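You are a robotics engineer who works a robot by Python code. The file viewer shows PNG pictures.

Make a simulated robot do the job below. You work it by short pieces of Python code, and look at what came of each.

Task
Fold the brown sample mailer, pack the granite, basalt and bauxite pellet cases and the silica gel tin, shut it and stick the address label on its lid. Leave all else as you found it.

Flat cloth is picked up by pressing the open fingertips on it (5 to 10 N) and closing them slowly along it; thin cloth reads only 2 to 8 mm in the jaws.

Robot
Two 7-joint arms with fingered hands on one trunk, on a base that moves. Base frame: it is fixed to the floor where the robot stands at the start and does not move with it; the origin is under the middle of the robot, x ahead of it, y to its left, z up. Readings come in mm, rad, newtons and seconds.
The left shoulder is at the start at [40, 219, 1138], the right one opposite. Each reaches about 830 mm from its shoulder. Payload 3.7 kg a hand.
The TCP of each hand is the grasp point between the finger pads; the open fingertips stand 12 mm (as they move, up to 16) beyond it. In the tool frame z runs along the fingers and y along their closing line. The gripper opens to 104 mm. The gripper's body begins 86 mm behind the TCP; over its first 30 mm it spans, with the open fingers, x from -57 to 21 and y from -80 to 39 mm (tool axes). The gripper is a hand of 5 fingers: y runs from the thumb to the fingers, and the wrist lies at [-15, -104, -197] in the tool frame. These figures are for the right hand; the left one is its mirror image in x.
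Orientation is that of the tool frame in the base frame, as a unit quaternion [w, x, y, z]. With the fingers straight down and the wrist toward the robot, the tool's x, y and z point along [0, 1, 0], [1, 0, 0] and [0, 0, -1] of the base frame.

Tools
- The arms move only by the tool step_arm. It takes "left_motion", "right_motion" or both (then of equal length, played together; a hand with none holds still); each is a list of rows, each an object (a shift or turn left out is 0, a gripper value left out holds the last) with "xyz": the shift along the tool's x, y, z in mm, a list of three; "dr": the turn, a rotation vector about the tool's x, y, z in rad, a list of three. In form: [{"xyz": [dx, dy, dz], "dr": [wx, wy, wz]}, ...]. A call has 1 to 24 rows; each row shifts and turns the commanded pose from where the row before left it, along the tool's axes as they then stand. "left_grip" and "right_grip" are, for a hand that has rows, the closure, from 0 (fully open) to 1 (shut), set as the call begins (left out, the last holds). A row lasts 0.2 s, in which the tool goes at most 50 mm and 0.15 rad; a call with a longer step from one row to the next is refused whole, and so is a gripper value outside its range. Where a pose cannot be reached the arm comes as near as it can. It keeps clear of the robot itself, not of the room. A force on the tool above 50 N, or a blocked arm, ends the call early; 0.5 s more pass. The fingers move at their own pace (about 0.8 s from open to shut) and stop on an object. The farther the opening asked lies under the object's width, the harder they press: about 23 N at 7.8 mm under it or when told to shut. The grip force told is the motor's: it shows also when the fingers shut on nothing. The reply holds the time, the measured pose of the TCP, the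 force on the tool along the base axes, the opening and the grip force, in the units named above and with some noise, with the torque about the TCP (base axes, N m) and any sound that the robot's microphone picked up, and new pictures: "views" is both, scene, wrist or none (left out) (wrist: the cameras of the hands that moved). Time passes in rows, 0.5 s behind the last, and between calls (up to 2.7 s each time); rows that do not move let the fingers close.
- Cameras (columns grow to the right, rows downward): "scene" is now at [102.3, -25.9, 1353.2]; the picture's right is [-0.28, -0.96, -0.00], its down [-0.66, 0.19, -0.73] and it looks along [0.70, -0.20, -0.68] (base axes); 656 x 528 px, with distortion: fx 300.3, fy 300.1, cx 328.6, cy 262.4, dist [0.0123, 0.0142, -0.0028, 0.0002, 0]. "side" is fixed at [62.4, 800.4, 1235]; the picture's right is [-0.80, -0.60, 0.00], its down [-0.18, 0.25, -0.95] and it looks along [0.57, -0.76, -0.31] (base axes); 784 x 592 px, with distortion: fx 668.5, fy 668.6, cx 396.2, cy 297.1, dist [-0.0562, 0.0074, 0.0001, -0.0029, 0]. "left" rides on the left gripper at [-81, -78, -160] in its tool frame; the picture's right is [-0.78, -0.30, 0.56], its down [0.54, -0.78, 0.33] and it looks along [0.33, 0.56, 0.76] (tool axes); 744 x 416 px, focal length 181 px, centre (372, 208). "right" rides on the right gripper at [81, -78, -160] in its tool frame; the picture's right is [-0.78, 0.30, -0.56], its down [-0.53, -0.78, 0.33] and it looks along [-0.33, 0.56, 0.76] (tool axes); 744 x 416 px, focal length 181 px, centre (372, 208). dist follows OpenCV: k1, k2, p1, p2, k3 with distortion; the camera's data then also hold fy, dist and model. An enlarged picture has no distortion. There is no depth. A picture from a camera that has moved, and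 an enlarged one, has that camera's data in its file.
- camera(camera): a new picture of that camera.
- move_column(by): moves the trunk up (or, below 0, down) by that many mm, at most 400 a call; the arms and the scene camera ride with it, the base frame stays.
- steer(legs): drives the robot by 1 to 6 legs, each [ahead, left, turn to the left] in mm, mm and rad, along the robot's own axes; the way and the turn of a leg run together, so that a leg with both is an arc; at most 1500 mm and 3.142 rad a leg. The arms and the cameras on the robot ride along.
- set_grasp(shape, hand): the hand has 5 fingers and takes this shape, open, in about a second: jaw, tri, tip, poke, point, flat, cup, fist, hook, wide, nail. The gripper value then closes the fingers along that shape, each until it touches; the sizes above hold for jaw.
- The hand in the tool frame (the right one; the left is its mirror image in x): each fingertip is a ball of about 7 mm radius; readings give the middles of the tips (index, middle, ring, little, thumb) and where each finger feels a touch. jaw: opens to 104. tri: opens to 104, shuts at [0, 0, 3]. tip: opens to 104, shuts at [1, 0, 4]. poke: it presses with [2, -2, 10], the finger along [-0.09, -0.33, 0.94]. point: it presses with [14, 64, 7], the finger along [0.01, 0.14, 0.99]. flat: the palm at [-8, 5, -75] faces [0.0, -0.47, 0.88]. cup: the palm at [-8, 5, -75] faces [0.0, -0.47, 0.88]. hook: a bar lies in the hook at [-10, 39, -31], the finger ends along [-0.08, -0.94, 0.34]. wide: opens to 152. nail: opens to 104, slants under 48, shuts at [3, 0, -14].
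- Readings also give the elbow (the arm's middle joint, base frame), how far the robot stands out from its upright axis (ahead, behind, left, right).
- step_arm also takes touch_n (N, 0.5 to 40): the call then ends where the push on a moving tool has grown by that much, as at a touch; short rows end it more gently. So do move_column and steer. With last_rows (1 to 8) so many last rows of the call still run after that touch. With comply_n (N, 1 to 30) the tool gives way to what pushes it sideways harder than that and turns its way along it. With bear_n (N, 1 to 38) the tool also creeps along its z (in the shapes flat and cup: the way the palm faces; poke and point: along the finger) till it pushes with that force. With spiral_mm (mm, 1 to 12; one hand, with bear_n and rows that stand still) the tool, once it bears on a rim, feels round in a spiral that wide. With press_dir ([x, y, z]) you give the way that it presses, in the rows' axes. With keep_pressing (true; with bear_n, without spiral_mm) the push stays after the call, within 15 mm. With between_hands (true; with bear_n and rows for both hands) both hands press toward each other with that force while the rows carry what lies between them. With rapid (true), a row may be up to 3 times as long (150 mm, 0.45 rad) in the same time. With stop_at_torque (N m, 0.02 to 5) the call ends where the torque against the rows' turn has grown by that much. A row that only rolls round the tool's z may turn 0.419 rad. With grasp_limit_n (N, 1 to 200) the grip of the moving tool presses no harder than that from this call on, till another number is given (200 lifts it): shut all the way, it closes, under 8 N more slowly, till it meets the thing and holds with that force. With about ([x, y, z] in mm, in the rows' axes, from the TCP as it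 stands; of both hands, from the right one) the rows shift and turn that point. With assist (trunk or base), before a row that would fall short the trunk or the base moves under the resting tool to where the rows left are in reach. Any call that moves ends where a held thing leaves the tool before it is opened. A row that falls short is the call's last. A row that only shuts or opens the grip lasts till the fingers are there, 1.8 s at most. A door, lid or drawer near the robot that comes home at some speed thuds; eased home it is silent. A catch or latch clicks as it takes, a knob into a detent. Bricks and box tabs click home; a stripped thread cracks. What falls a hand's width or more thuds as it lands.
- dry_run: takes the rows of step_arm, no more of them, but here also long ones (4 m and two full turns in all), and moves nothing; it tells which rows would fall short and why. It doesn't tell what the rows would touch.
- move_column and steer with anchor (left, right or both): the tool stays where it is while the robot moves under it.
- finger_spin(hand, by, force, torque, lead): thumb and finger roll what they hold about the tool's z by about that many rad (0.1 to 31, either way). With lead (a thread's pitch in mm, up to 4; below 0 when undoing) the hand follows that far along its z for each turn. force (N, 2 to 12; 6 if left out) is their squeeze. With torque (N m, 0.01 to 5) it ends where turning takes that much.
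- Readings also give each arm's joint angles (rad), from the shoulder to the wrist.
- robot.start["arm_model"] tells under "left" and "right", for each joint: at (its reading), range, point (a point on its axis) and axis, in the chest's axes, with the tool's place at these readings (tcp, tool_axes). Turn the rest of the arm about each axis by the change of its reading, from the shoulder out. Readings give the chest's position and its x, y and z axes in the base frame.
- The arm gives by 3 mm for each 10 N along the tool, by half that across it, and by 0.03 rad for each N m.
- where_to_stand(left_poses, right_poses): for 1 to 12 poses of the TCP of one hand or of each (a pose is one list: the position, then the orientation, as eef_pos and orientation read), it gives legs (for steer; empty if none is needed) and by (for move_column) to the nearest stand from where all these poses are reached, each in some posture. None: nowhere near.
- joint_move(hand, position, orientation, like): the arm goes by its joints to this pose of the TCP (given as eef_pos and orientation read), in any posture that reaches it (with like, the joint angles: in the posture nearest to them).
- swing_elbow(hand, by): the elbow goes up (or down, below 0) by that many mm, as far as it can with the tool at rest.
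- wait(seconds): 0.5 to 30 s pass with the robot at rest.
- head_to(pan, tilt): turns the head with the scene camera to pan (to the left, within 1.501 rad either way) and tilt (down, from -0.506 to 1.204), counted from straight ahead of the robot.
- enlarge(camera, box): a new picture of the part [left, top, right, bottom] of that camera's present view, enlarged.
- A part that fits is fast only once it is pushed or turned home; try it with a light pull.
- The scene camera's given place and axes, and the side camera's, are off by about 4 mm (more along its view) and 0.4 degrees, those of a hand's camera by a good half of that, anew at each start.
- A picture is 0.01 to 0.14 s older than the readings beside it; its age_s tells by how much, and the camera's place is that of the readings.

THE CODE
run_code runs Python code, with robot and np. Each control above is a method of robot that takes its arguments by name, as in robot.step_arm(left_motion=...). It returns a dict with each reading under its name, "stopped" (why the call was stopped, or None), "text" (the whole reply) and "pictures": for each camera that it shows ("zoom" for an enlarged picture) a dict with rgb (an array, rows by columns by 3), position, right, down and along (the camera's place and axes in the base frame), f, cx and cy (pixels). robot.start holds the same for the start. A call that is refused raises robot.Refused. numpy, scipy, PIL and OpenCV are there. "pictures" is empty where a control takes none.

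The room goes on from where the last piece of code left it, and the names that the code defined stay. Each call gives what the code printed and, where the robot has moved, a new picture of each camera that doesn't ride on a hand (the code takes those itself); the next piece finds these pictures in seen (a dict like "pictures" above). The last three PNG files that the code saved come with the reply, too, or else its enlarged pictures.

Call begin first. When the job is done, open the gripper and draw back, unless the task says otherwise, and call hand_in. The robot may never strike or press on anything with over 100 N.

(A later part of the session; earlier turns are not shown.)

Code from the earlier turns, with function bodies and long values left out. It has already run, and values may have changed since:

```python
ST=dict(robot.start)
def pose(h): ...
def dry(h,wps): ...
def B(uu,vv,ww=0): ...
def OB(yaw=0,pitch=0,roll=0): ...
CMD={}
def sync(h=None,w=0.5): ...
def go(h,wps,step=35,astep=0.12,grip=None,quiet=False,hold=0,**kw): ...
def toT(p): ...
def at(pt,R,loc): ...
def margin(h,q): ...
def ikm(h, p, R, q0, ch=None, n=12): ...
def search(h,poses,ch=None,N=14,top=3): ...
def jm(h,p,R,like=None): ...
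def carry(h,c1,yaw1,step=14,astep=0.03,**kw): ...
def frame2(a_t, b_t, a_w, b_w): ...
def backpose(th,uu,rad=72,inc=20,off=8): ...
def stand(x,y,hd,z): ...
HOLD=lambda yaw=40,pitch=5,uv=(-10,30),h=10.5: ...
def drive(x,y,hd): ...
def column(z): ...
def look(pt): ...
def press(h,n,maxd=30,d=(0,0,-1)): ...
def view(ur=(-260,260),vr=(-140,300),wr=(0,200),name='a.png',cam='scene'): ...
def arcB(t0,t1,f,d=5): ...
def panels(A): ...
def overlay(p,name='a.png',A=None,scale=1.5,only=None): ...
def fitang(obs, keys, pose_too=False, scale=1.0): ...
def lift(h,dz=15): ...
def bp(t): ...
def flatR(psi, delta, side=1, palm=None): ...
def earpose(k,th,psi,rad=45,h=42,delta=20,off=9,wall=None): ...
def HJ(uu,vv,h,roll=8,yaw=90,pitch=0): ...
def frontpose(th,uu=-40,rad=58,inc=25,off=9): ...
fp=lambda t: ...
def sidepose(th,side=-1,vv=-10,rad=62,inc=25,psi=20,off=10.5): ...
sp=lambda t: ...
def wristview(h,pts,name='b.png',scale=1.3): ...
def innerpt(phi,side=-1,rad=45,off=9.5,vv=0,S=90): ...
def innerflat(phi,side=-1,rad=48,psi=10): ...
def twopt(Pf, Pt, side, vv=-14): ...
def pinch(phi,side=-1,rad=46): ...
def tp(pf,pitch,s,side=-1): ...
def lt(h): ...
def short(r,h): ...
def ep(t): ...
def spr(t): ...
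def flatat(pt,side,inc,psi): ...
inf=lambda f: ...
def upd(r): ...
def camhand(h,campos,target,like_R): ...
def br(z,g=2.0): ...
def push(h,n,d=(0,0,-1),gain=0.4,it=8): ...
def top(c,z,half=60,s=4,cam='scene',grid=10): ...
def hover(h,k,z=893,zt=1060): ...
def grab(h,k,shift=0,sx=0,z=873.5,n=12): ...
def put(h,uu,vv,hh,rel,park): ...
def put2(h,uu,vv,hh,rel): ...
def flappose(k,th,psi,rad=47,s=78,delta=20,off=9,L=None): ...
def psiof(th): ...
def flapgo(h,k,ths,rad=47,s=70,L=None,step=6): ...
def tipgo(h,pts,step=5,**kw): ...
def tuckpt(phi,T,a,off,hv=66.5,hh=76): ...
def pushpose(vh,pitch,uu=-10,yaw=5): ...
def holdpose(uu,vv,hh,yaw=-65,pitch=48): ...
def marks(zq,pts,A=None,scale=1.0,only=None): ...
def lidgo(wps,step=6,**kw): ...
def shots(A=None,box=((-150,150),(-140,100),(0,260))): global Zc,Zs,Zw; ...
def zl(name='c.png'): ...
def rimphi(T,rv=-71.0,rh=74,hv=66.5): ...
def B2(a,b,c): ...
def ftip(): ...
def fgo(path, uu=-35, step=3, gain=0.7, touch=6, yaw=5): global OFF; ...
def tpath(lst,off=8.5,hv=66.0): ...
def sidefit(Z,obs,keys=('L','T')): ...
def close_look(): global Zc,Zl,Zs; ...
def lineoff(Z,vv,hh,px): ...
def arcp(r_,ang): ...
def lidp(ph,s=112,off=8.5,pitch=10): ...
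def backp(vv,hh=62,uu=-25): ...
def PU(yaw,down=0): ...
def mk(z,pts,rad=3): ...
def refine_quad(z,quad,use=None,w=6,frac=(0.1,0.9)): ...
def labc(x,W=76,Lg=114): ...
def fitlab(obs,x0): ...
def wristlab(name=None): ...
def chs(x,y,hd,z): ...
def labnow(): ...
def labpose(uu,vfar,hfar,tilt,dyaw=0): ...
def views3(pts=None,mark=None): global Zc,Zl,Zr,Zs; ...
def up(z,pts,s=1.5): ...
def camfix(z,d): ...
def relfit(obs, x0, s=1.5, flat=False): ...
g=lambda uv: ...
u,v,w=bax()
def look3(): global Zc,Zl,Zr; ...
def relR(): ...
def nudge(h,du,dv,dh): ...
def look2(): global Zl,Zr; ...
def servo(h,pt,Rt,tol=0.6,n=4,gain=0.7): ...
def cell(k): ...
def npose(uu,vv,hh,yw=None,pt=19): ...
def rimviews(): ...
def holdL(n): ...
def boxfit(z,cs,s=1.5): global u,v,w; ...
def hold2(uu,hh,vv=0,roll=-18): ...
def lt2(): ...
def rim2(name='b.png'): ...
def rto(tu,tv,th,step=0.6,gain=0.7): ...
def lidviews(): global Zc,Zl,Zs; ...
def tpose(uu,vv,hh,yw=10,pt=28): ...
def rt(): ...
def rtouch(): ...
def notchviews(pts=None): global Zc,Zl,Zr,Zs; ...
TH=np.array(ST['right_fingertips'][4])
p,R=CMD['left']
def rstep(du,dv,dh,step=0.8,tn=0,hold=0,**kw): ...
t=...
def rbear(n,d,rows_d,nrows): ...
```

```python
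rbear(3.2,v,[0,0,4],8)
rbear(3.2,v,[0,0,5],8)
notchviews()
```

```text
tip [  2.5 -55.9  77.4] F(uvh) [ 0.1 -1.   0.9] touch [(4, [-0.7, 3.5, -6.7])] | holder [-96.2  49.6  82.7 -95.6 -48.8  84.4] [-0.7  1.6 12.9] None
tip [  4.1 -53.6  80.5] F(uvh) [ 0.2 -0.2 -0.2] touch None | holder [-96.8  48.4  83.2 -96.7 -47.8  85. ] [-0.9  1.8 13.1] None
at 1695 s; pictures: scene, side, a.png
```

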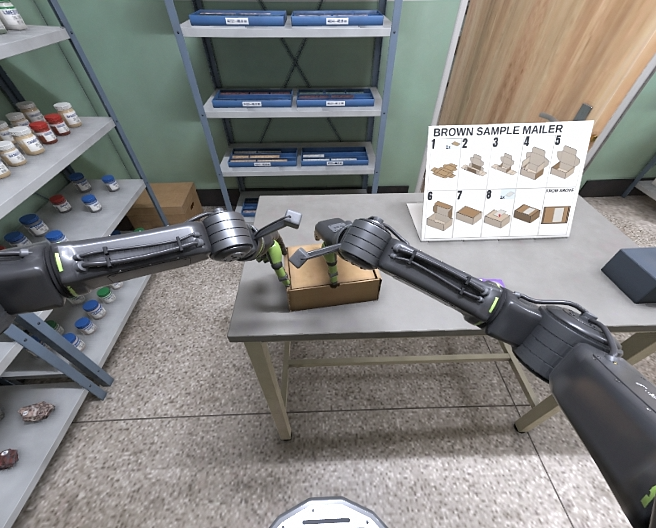

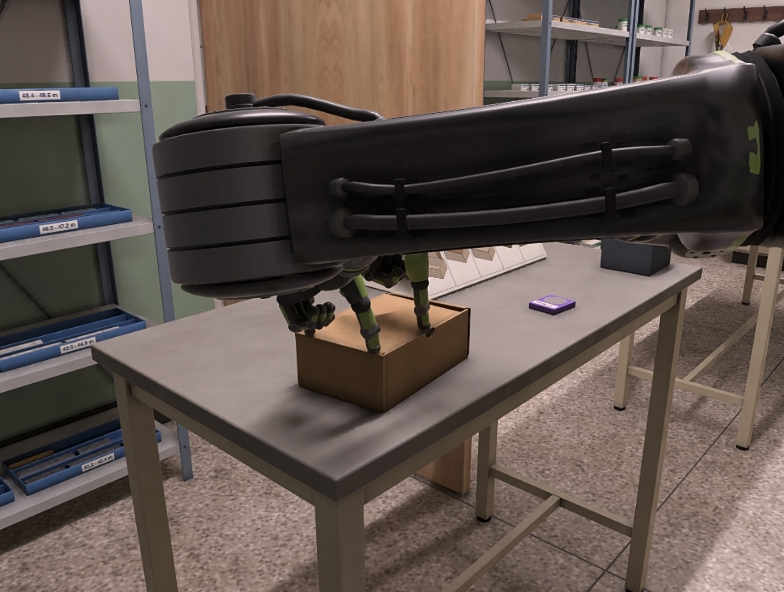

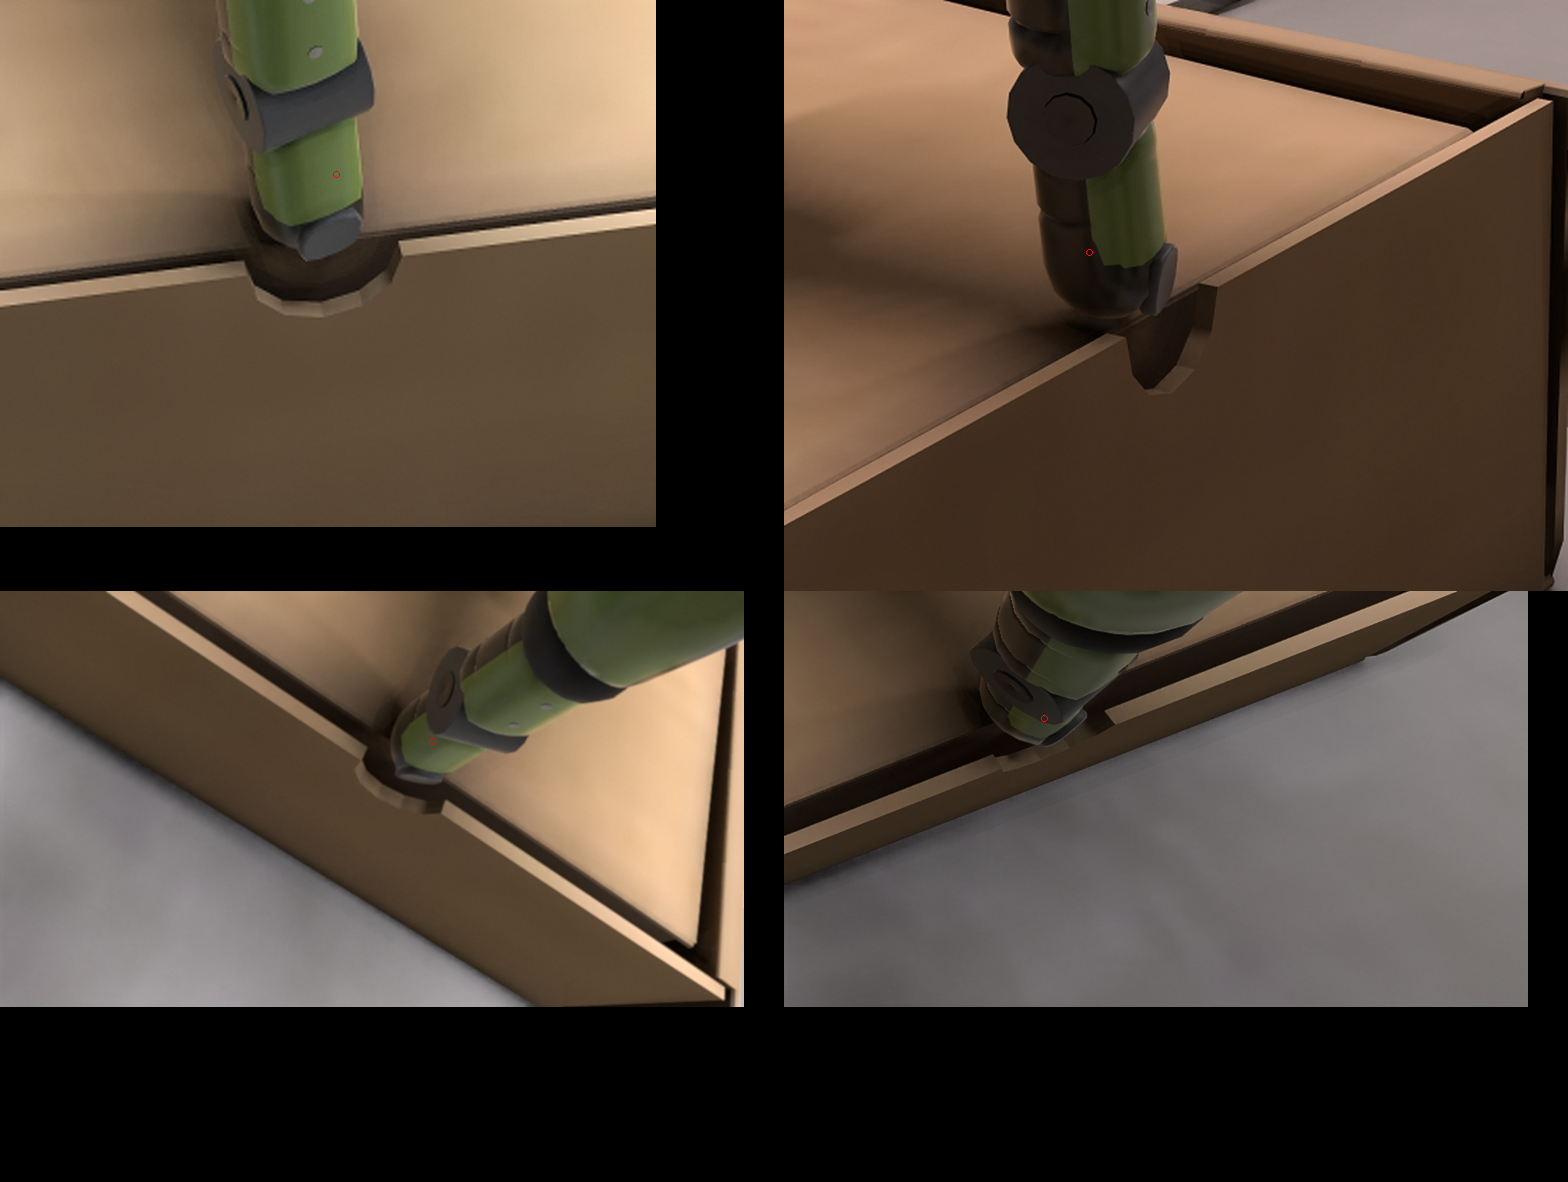

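```python
sync('right',0); p,R=CMD['right']
go('right',(p+[0,0,25],R),step=5,quiet=True)
IX=np.array([0.1,59,3.0]); print(ST['right_fingertips']); IX=np.array(ST['right_fingertips'][0])
def ipose(uu,vv,hh,yw=15,pt=0): return at(B2(uu,vv,hh),OB(yw,pt),IX)
dry('right',[ipose(28,-50,130,pt=8),ipose(28,-52,90),ipose(28,-70,70)])
go('right',[ipose(28,-50,135,pt=10),ipose(28,-52,95,pt=0)],step=12,quiet=True); sync('right')
FI=0
t=rt(); rstep(30-t[0],-52-t[1],82-t[2],step=2)
notchviews([B(a,b,c) for a in(-10,55) for b in(-85,-45) for c in(55,110)]); print(ST['right_joint angles'])
```

```text
[[0.9, 56.6, 3.2], [-9.6, -4.2, -47.1], [-24.8, -7.1, -55.2], [-36.0, -8.8, -62.0], [0.9, -59.0, 1.7]]
every row is in reach
right fingertips at the last pose, as now bent (base frame): [[502.0, 114.0, 930.0], [447.0, 86.0, 980.0], [448.0, 70.0, 988.0], [451.0, 59.0, 995.0], [391.0, 80.0, 931.0]]
tip [ 31.1 -50.4  80.8] F(uvh) [-0.   0.1  0.6] touch None | holder [-96.4  48.2  82.7 -96.2 -47.7  83.8] [-1.7  2.4 12.9]
[0.976, 0.614, -1.087, 1.943, 0.712, -1.351, 0.757]
at 1702 s; pictures: scene, side, a.png
```

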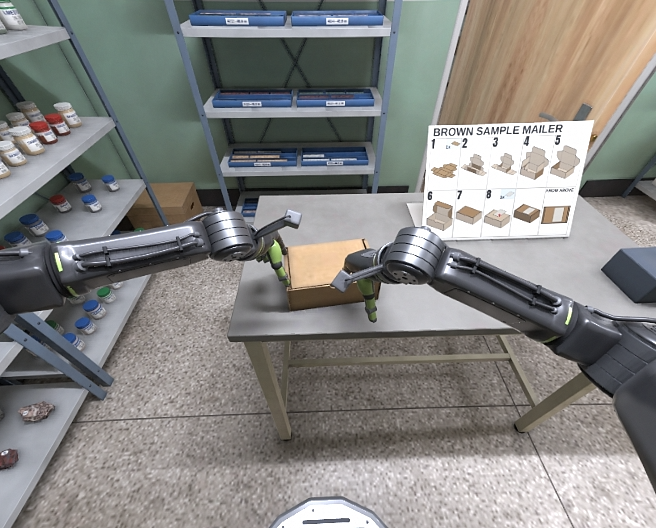

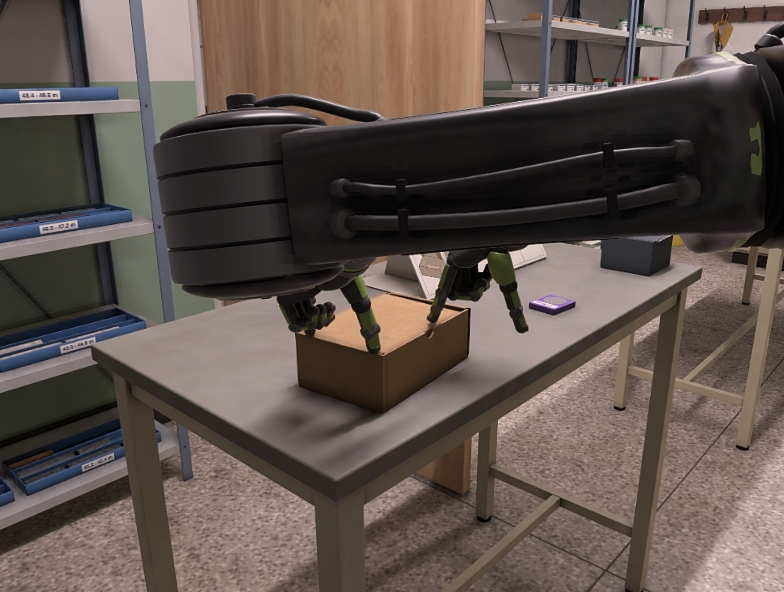

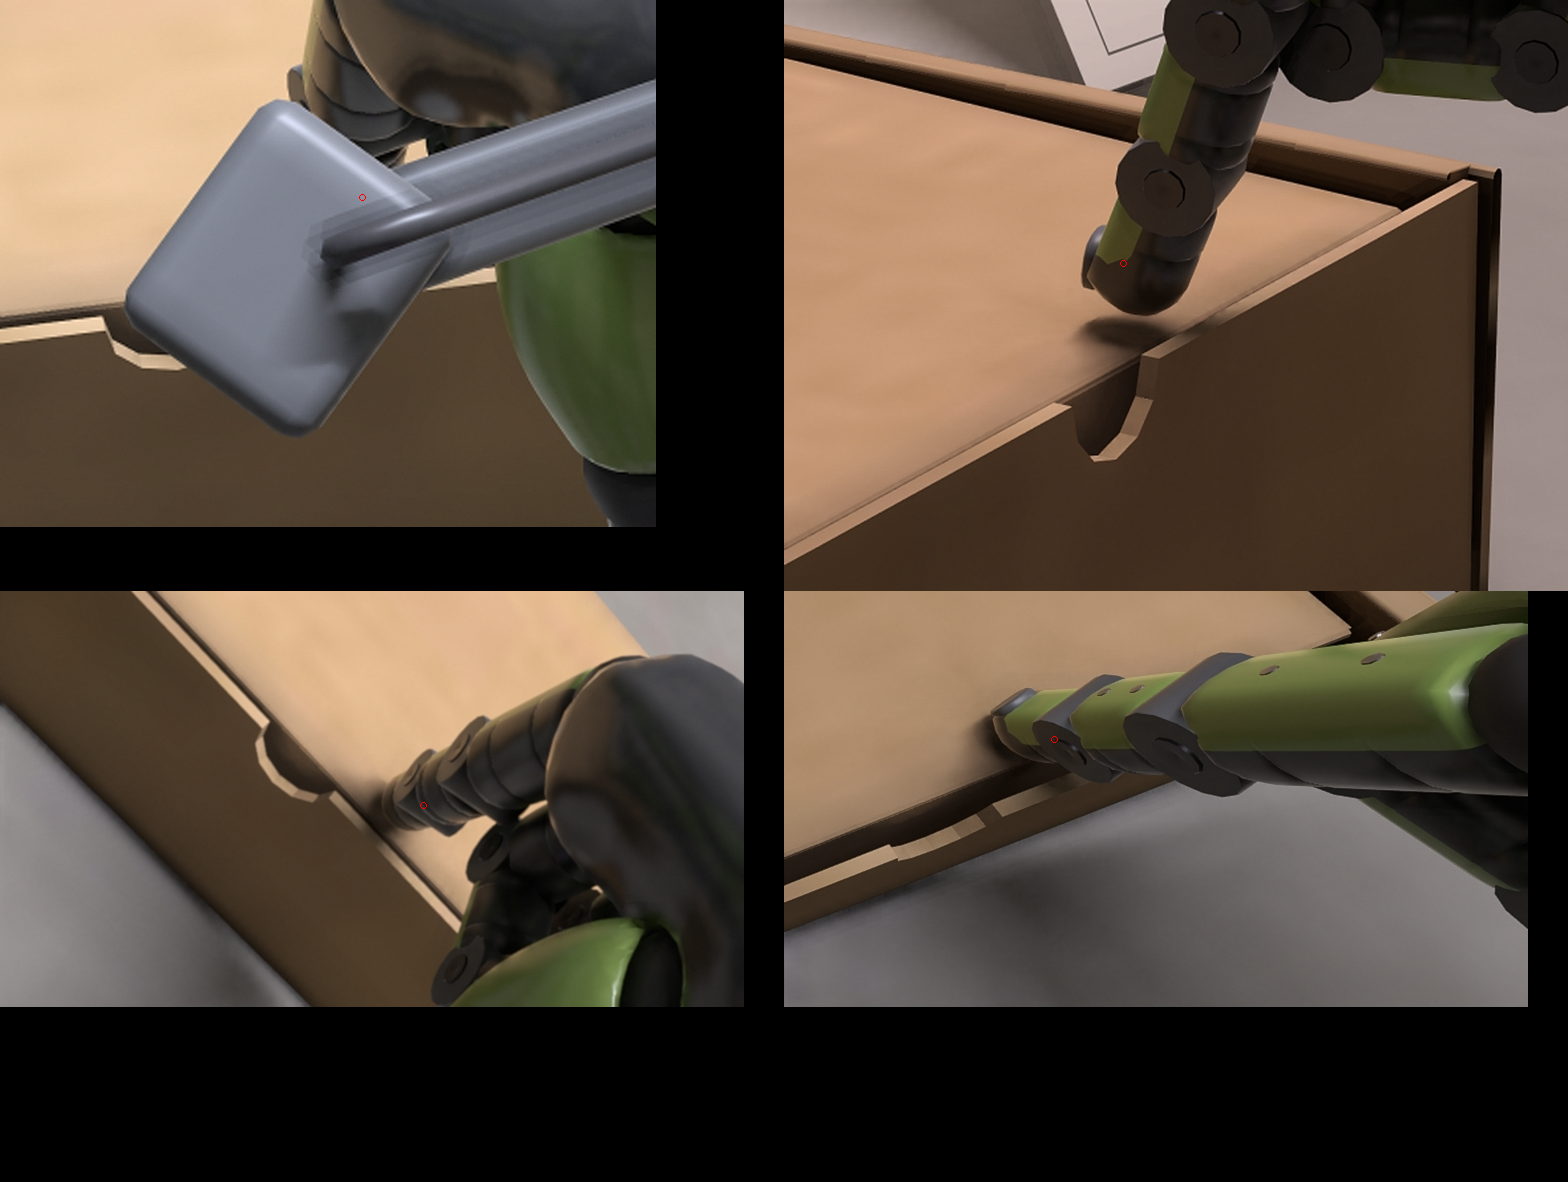

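```python
go('right',[ipose(27,-54,86,pt=-16)],step=4,astep=0.04,quiet=True); sync('right')
t=rt(); rstep(30-t[0],-55.5-t[1],80-t[2],step=1)
for k in range(5):
    rstep(0,0,-1.2,step=0.6)
    if ST['right_mean force'][2]>0.8: break
for k in range(8):
    F=np.array(ST['right_mean force'])
    rstep(0,-1.8,float(np.clip((F[2]-max(1.0,0.7*(F@v)))*0.5,-1.2,0.6)),step=0.6)
    if np.array(ST['right_mean force'])@v>4.5: break
notchviews([B(a,b,c) for a in(-10,55) for b in(-85,-45) for c in(55,110)]); print(ST['right_joint angles'])
```

```text
tip [ 29.9 -55.8  79.6] F(uvh) [-0.1  0.   0.3] touch None | holder [-95.5  49.5  83.3 -95.4 -48.4  83.9] [-0.7  2.6 12.7]
tip [ 30.3 -55.   78.2] F(uvh) [0.2 0.2 0.1] touch None | holder [-96.4  48.8  83.6 -96.9 -48.3  84.4] [-0.2  1.5 13. ]
tip [ 29.5 -55.3  78. ] F(uvh) [0.2 0.7 1. ] touch [(0, [-0.2, -4.4, -3.1])] | holder [-96.6  49.   81.4 -96.9 -48.5  84.3] [-0.3  1.9 12.3]
tip [ 30.9 -55.6  78.5] F(uvh) [-0.5  1.6  0.9] touch [(0, [-0.5, -4.3, -3.1])] | holder [-95.2  50.9  82.4 -94.7 -46.9  83.4] [-0.1  2.  13.1]
tip [ 28.2 -55.9  78.3] F(uvh) [0.5 0.8 0.3] touch [(0, [0.5, -4.3, -3.4])] | holder [-95.1  50.7  82.2 -95.  -46.7  83.2] [ 0.5  1.4 12.7]
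tip [ 29.  -57.9  77.3] F(uvh) [0.4 0.9 2.1] touch [(0, [-0.4, -4.0, -3.6])] | holder [-95.4  50.8  82.5 -94.8 -46.7  83.3] [-0.   1.6 12.9]
tip [ 32.3 -60.5  77.1] F(uvh) [-0.8  2.6  2. ] touch [(0, [-1.0, -3.4, -3.1])] | holder [-95.3  49.9  82.6 -94.7 -47.   83.5] [ 0.   1.9 12.8]
tip [ 30.4 -63.4  78.3] F(uvh) [-0.8  2.3  1.7] touch [(0, [-0.6, -4.6, -3.7])] | holder [-95.1  49.7  82.3 -94.6 -47.   83.4] [-0.3  1.2 13.3]
tip [ 28.3 -62.3  78.5] F(uvh) [0.4 0.7 0.8] touch [(0, [-0.8, -4.8, -4.3])] | holder [-95.   51.   82.7 -95.5 -47.3  83.8] [-0.6  1.4 12.8]
tip [ 30.  -63.8  79.6] F(uvh) [-0.2  0.2  0.7] touch [(0, [0.5, -3.8, -4.0])] | holder [-95.1  51.1  82.7 -95.6 -47.2  83.8] [-0.5  2.1 13.2]
tip [ 28.6 -64.8  77.9] F(uvh) [-0.2  2.4  2.1] touch [(0, [0.1, -3.0, -4.3])] | holder [-95.4  49.5  81.5 -95.6 -47.2  84. ] [ 0.1  1.6 13. ]
[1.094, 0.504, -1.084, 1.789, 0.949, -1.597, 0.695]
at 1724 s; pictures: scene, side, a.png
```

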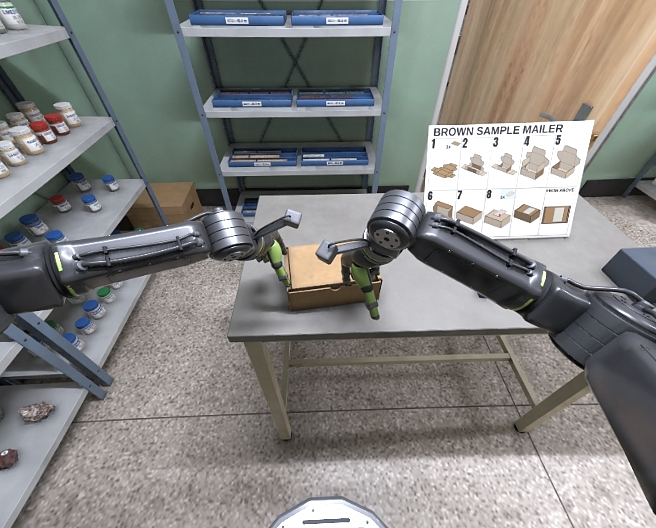

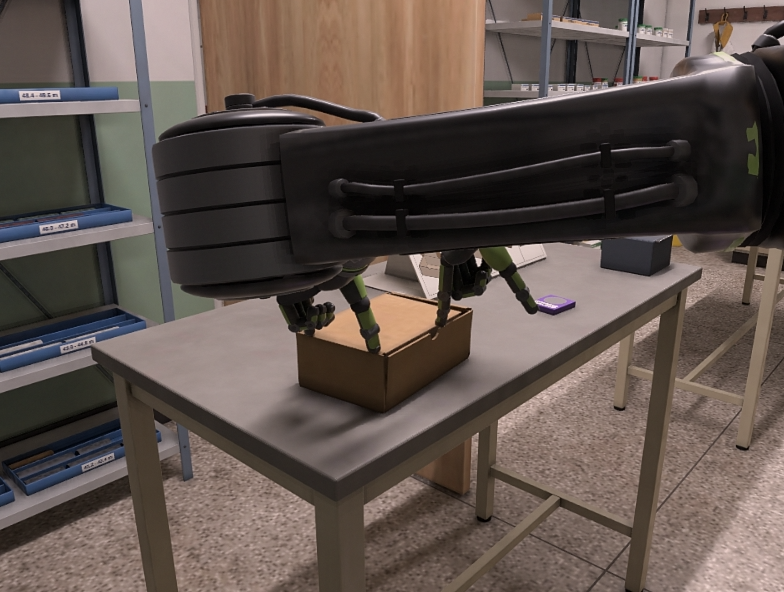

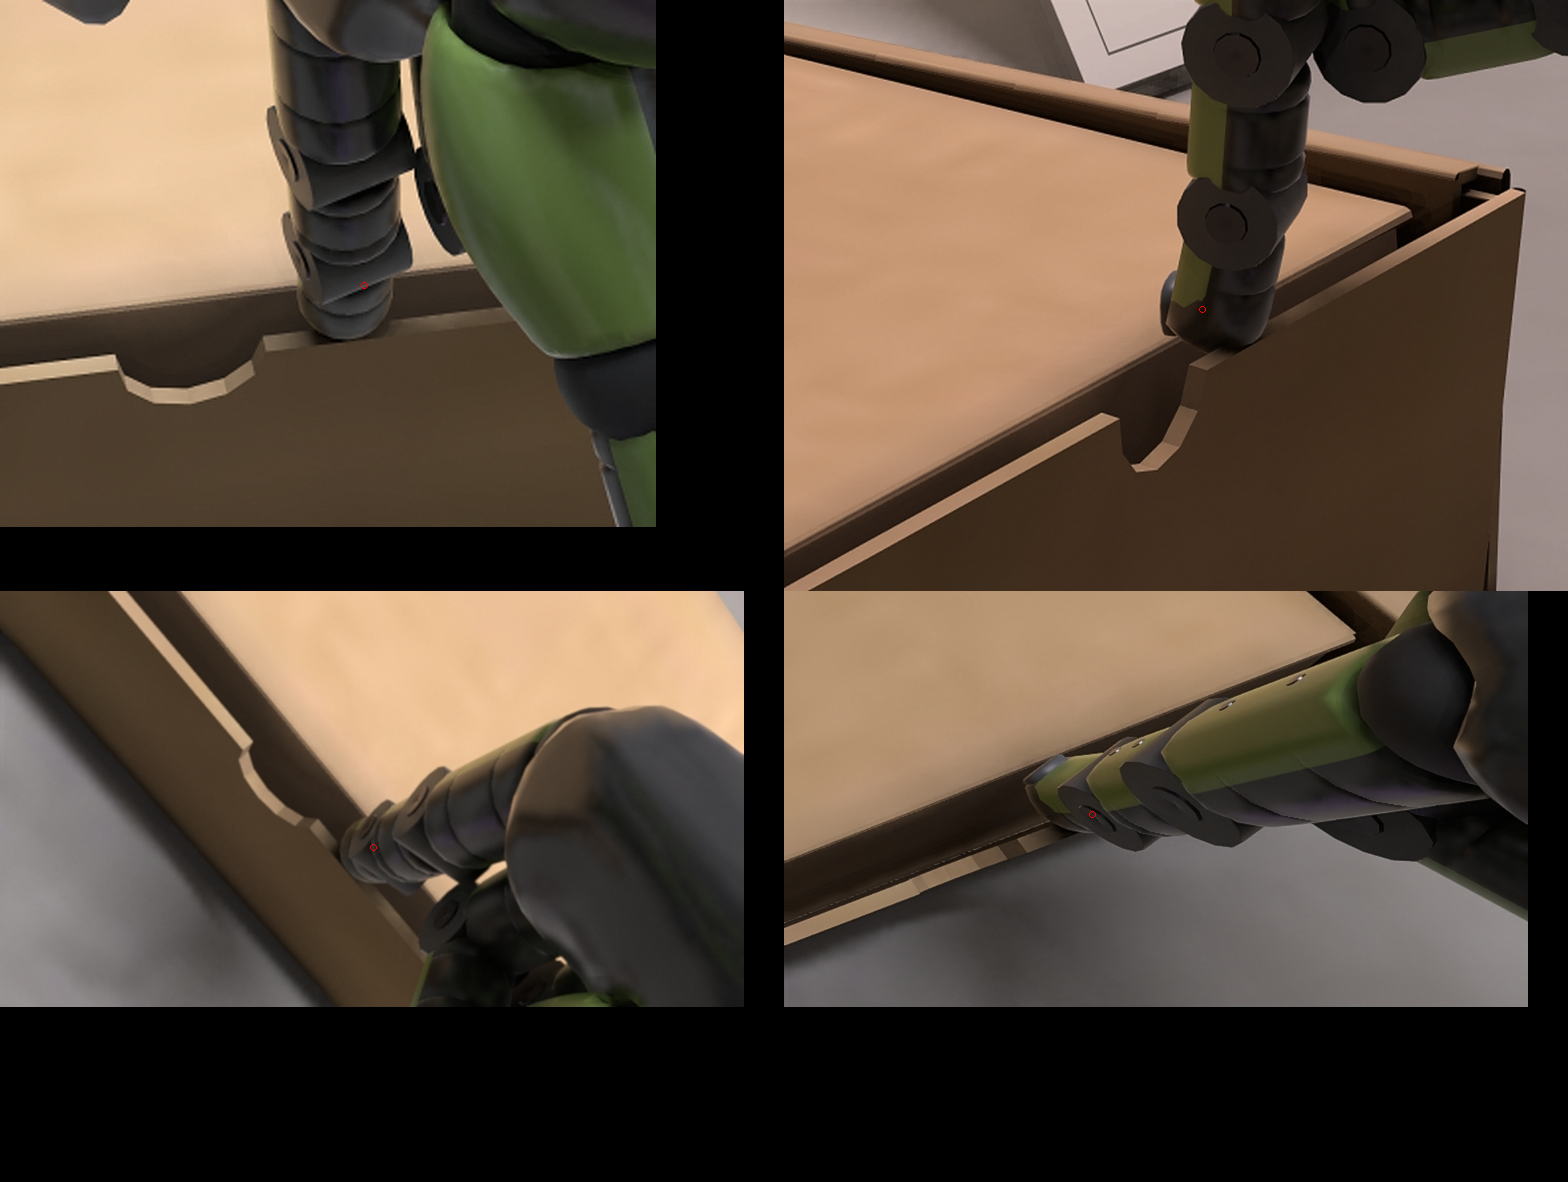

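```python
for k in range(3):
    rstep(0,-1.6,-1.0,step=0.6)
    if np.array(ST['right_mean force'])@v>3.3: break
rstep(0,4,6,step=1.2)
p,R=CMD['right']; go('right',(p+[0,0,25],R),step=6,quiet=True)
go('right',[tpose(1,-62,135,pt=12),tpose(1,-63,95,pt=15)],step=12,astep=0.06,quiet=True); sync('right')
FI=4
t=rt(); rstep(4.3-t[0],-64-t[1],80-t[2],step=2)
notchviews()
```

```text
tip [ 28.5 -65.6  78.5] F(uvh) [0.  2.6 3.1] touch [(0, [0.4, -3.5, -4.0])] | holder [-95.7  50.   82.3 -95.5 -47.2  83.7] [-1.2  1.7 12.8]
tip [ 28.8 -65.9  78.2] F(uvh) [-0.1  2.7  3.9] touch [(0, [0.0, -1.6, -5.2])] | holder [-95.5  49.6  82.5 -95.5 -47.2  82.9] [-0.7  1.6 12.8]
tip [ 29.2 -70.5  78.6] F(uvh) [0.  1.6 5.4] touch [(0, [0.3, 1.7, -4.9])] | holder [-95.7  49.7  82.2 -95.7 -47.1  83.1] [ 0.8  1.1 12.4]
tip [ 28.6 -69.2  81. ] F(uvh) [ 0.2 -0.2 -0.1] touch None | holder [-96.2  49.9  82.4 -96.4 -48.1  83.5] [ 0.2  1.3 12.3]
tip [  4.  -61.4  80.1] F(uvh) [-0.  -0.3 -0.1] touch None | holder [-96.6  50.4  82.  -95.  -47.5  84.2] [-0.4  2.2 13. ]
at 1739 s; pictures: scene, side, a.png
```

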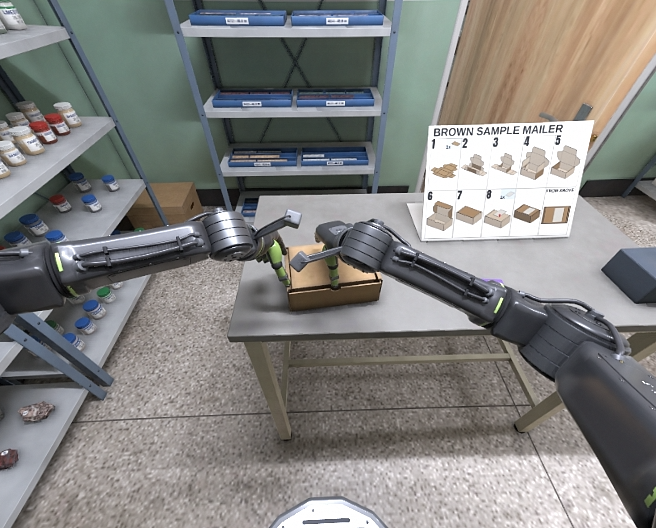

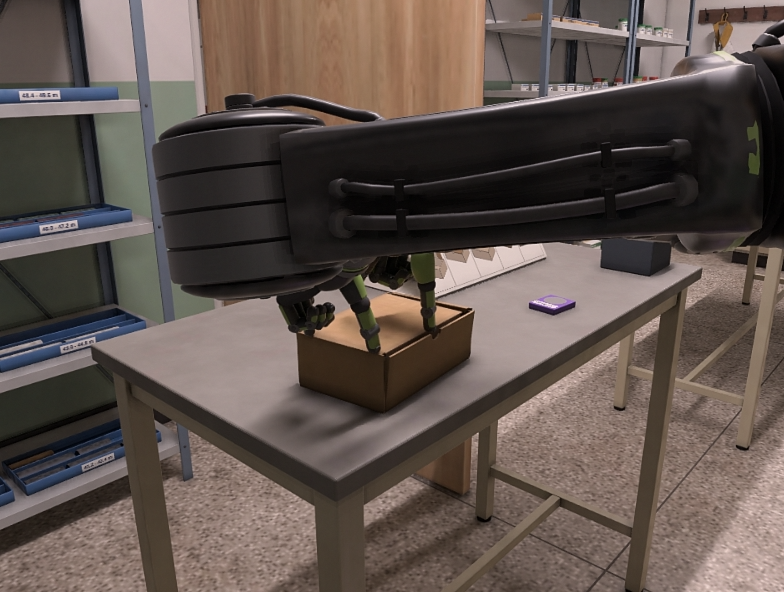

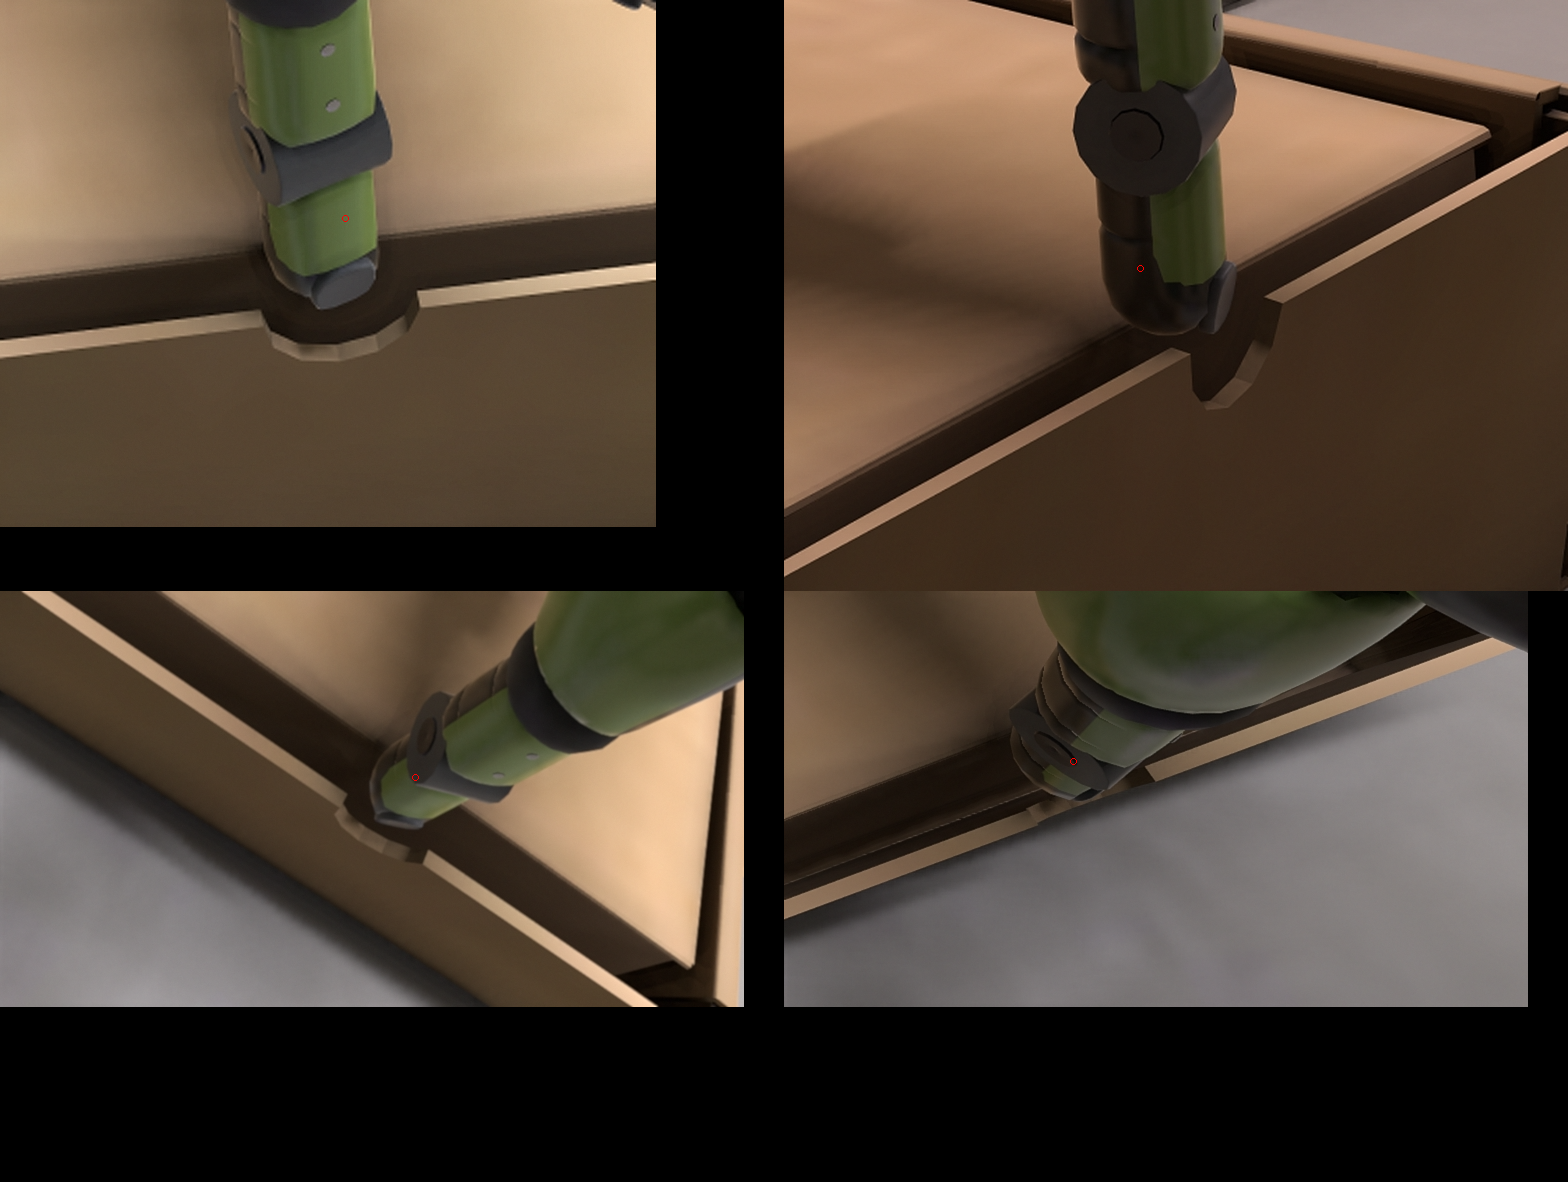

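```python
rstep(0.8,-1.5,-7,step=1.2)
for k in range(8):
    F=np.array(ST['right_mean force']); t=rt()
    rstep(np.clip((5-t[0])*0.4,-1,1),float(np.clip(0.4*(F@v)+0.4,-0.8,0.8)),-1.3,step=0.6)
    if ST['right_mean force'][2]>1.2: break
notchviews()
```

```text
tip [  5.4 -63.2  73.3] F(uvh) [ 0.3  0.1 -0.1] touch None | holder [-96.   50.4  82.4 -95.  -47.7  83.7] [ 0.3  1.1 13.1]
tip [  6.2 -63.8  71.9] F(uvh) [-0.2 -0.5  0. ] touch None | holder [-96.7  50.4  83.  -95.6 -47.8  83.7] [-0.   1.6 12.9]
tip [  5.5 -61.5  70.1] F(uvh) [-0.7 -0.1  0.4] touch [(4, [3.4, 0.7, -4.1])] | holder [-96.3  50.8  82.7 -95.7 -47.7  83.7] [-0.6  2.3 13.5]
tip [  5.  -61.7  69.8] F(uvh) [-0.1  0.4  2.1] touch [(4, [6.2, -3.1, -4.9])] | holder [-96.3  50.8  82.4 -95.4 -47.7  83.5] [ 0.3  1.9 12.6]
at 1746 s; pictures: scene, side, a.png
```

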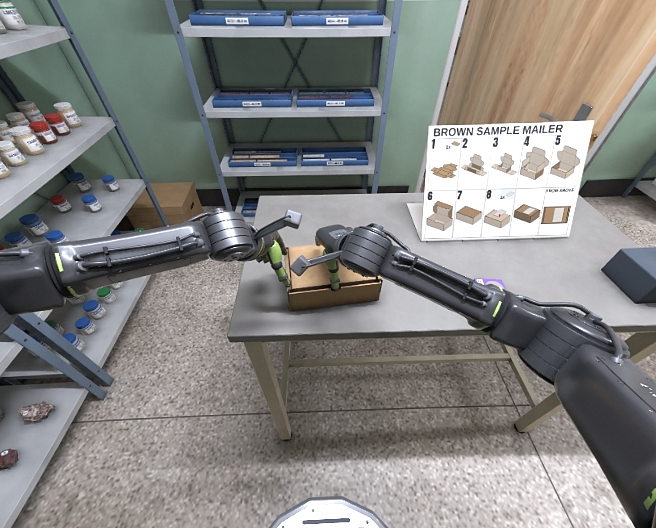

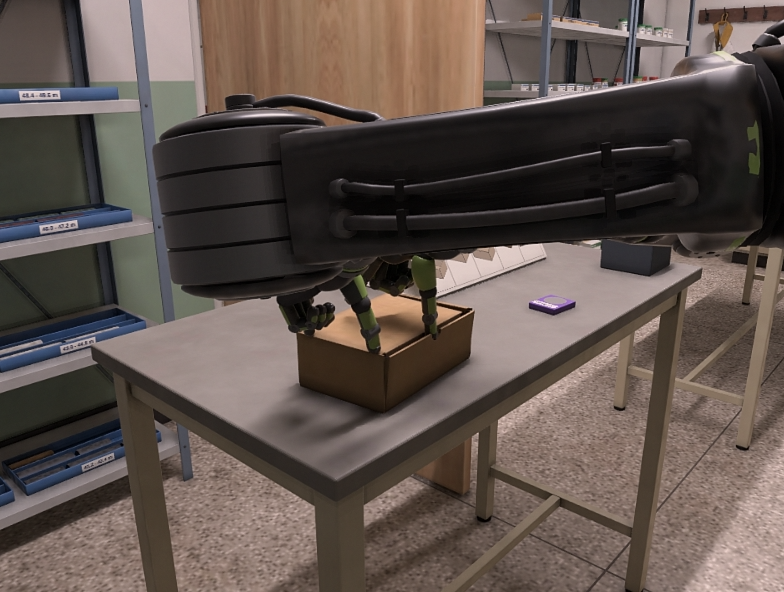

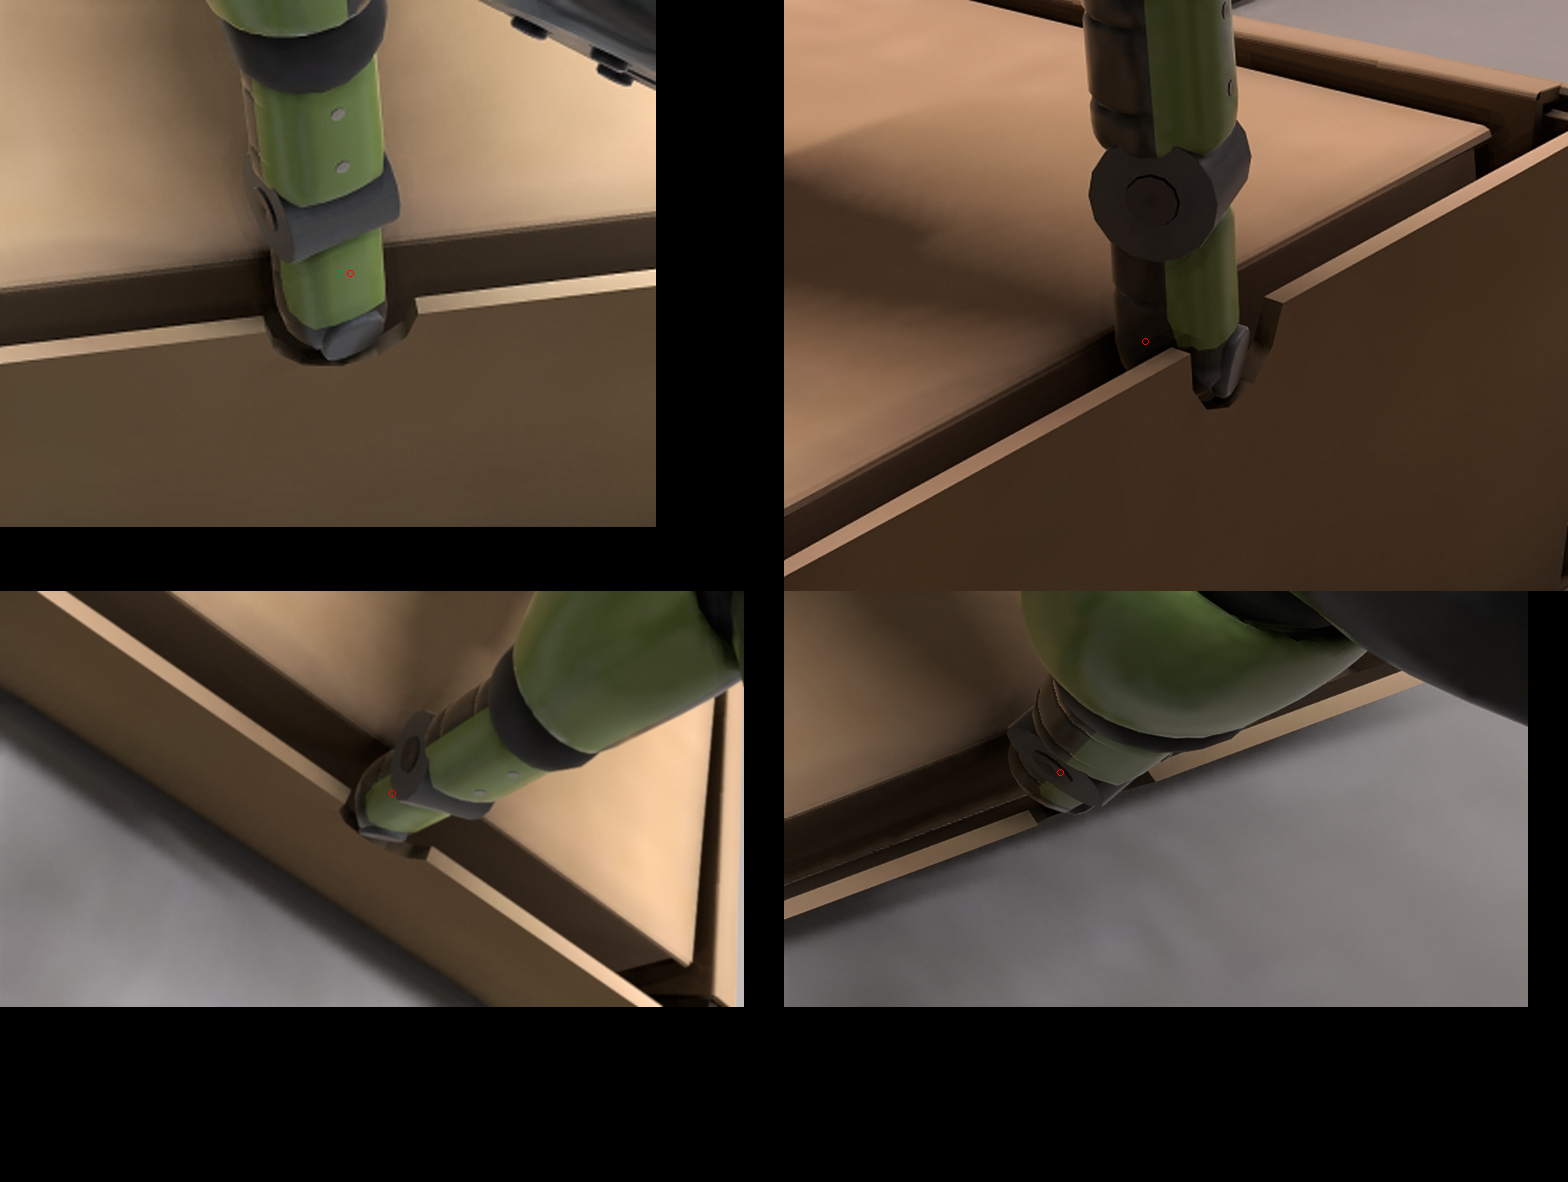

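```python
rstep(-0.8,1.5,0.3,step=0.5)
rbear(3.3,v,[0,0,0],8)
rbear(3.3,v,[0,0,-2],8)
notchviews()
```

```text
tip [  6.1 -62.6  70. ] F(uvh) [ 0.5 -1.2  2.5] touch [(4, [4.7, -2.3, -6.1])] | holder [-96.1  50.6  82.5 -95.6 -47.8  83.7] [-0.2  1.5 13. ]
tip [  4.5 -62.2  70.2] F(uvh) [ 0.8 -3.2  2.2] touch [(4, [-0.4, 2.0, -2.6])] | holder [-95.7  50.1  82.6 -95.1 -46.7  83.8] [-0.2  1.8 12.8] None
tip [  5.8 -61.5  71.8] F(uvh) [ 0.5 -3.8  5.1] touch [(4, [-1.8, -2.7, -4.9])] | holder [-97.1  50.6  81.7 -95.  -47.2  83.2] [ 0.3  1.6 12.9] None
at 1753 s; pictures: scene, side, a.png
```

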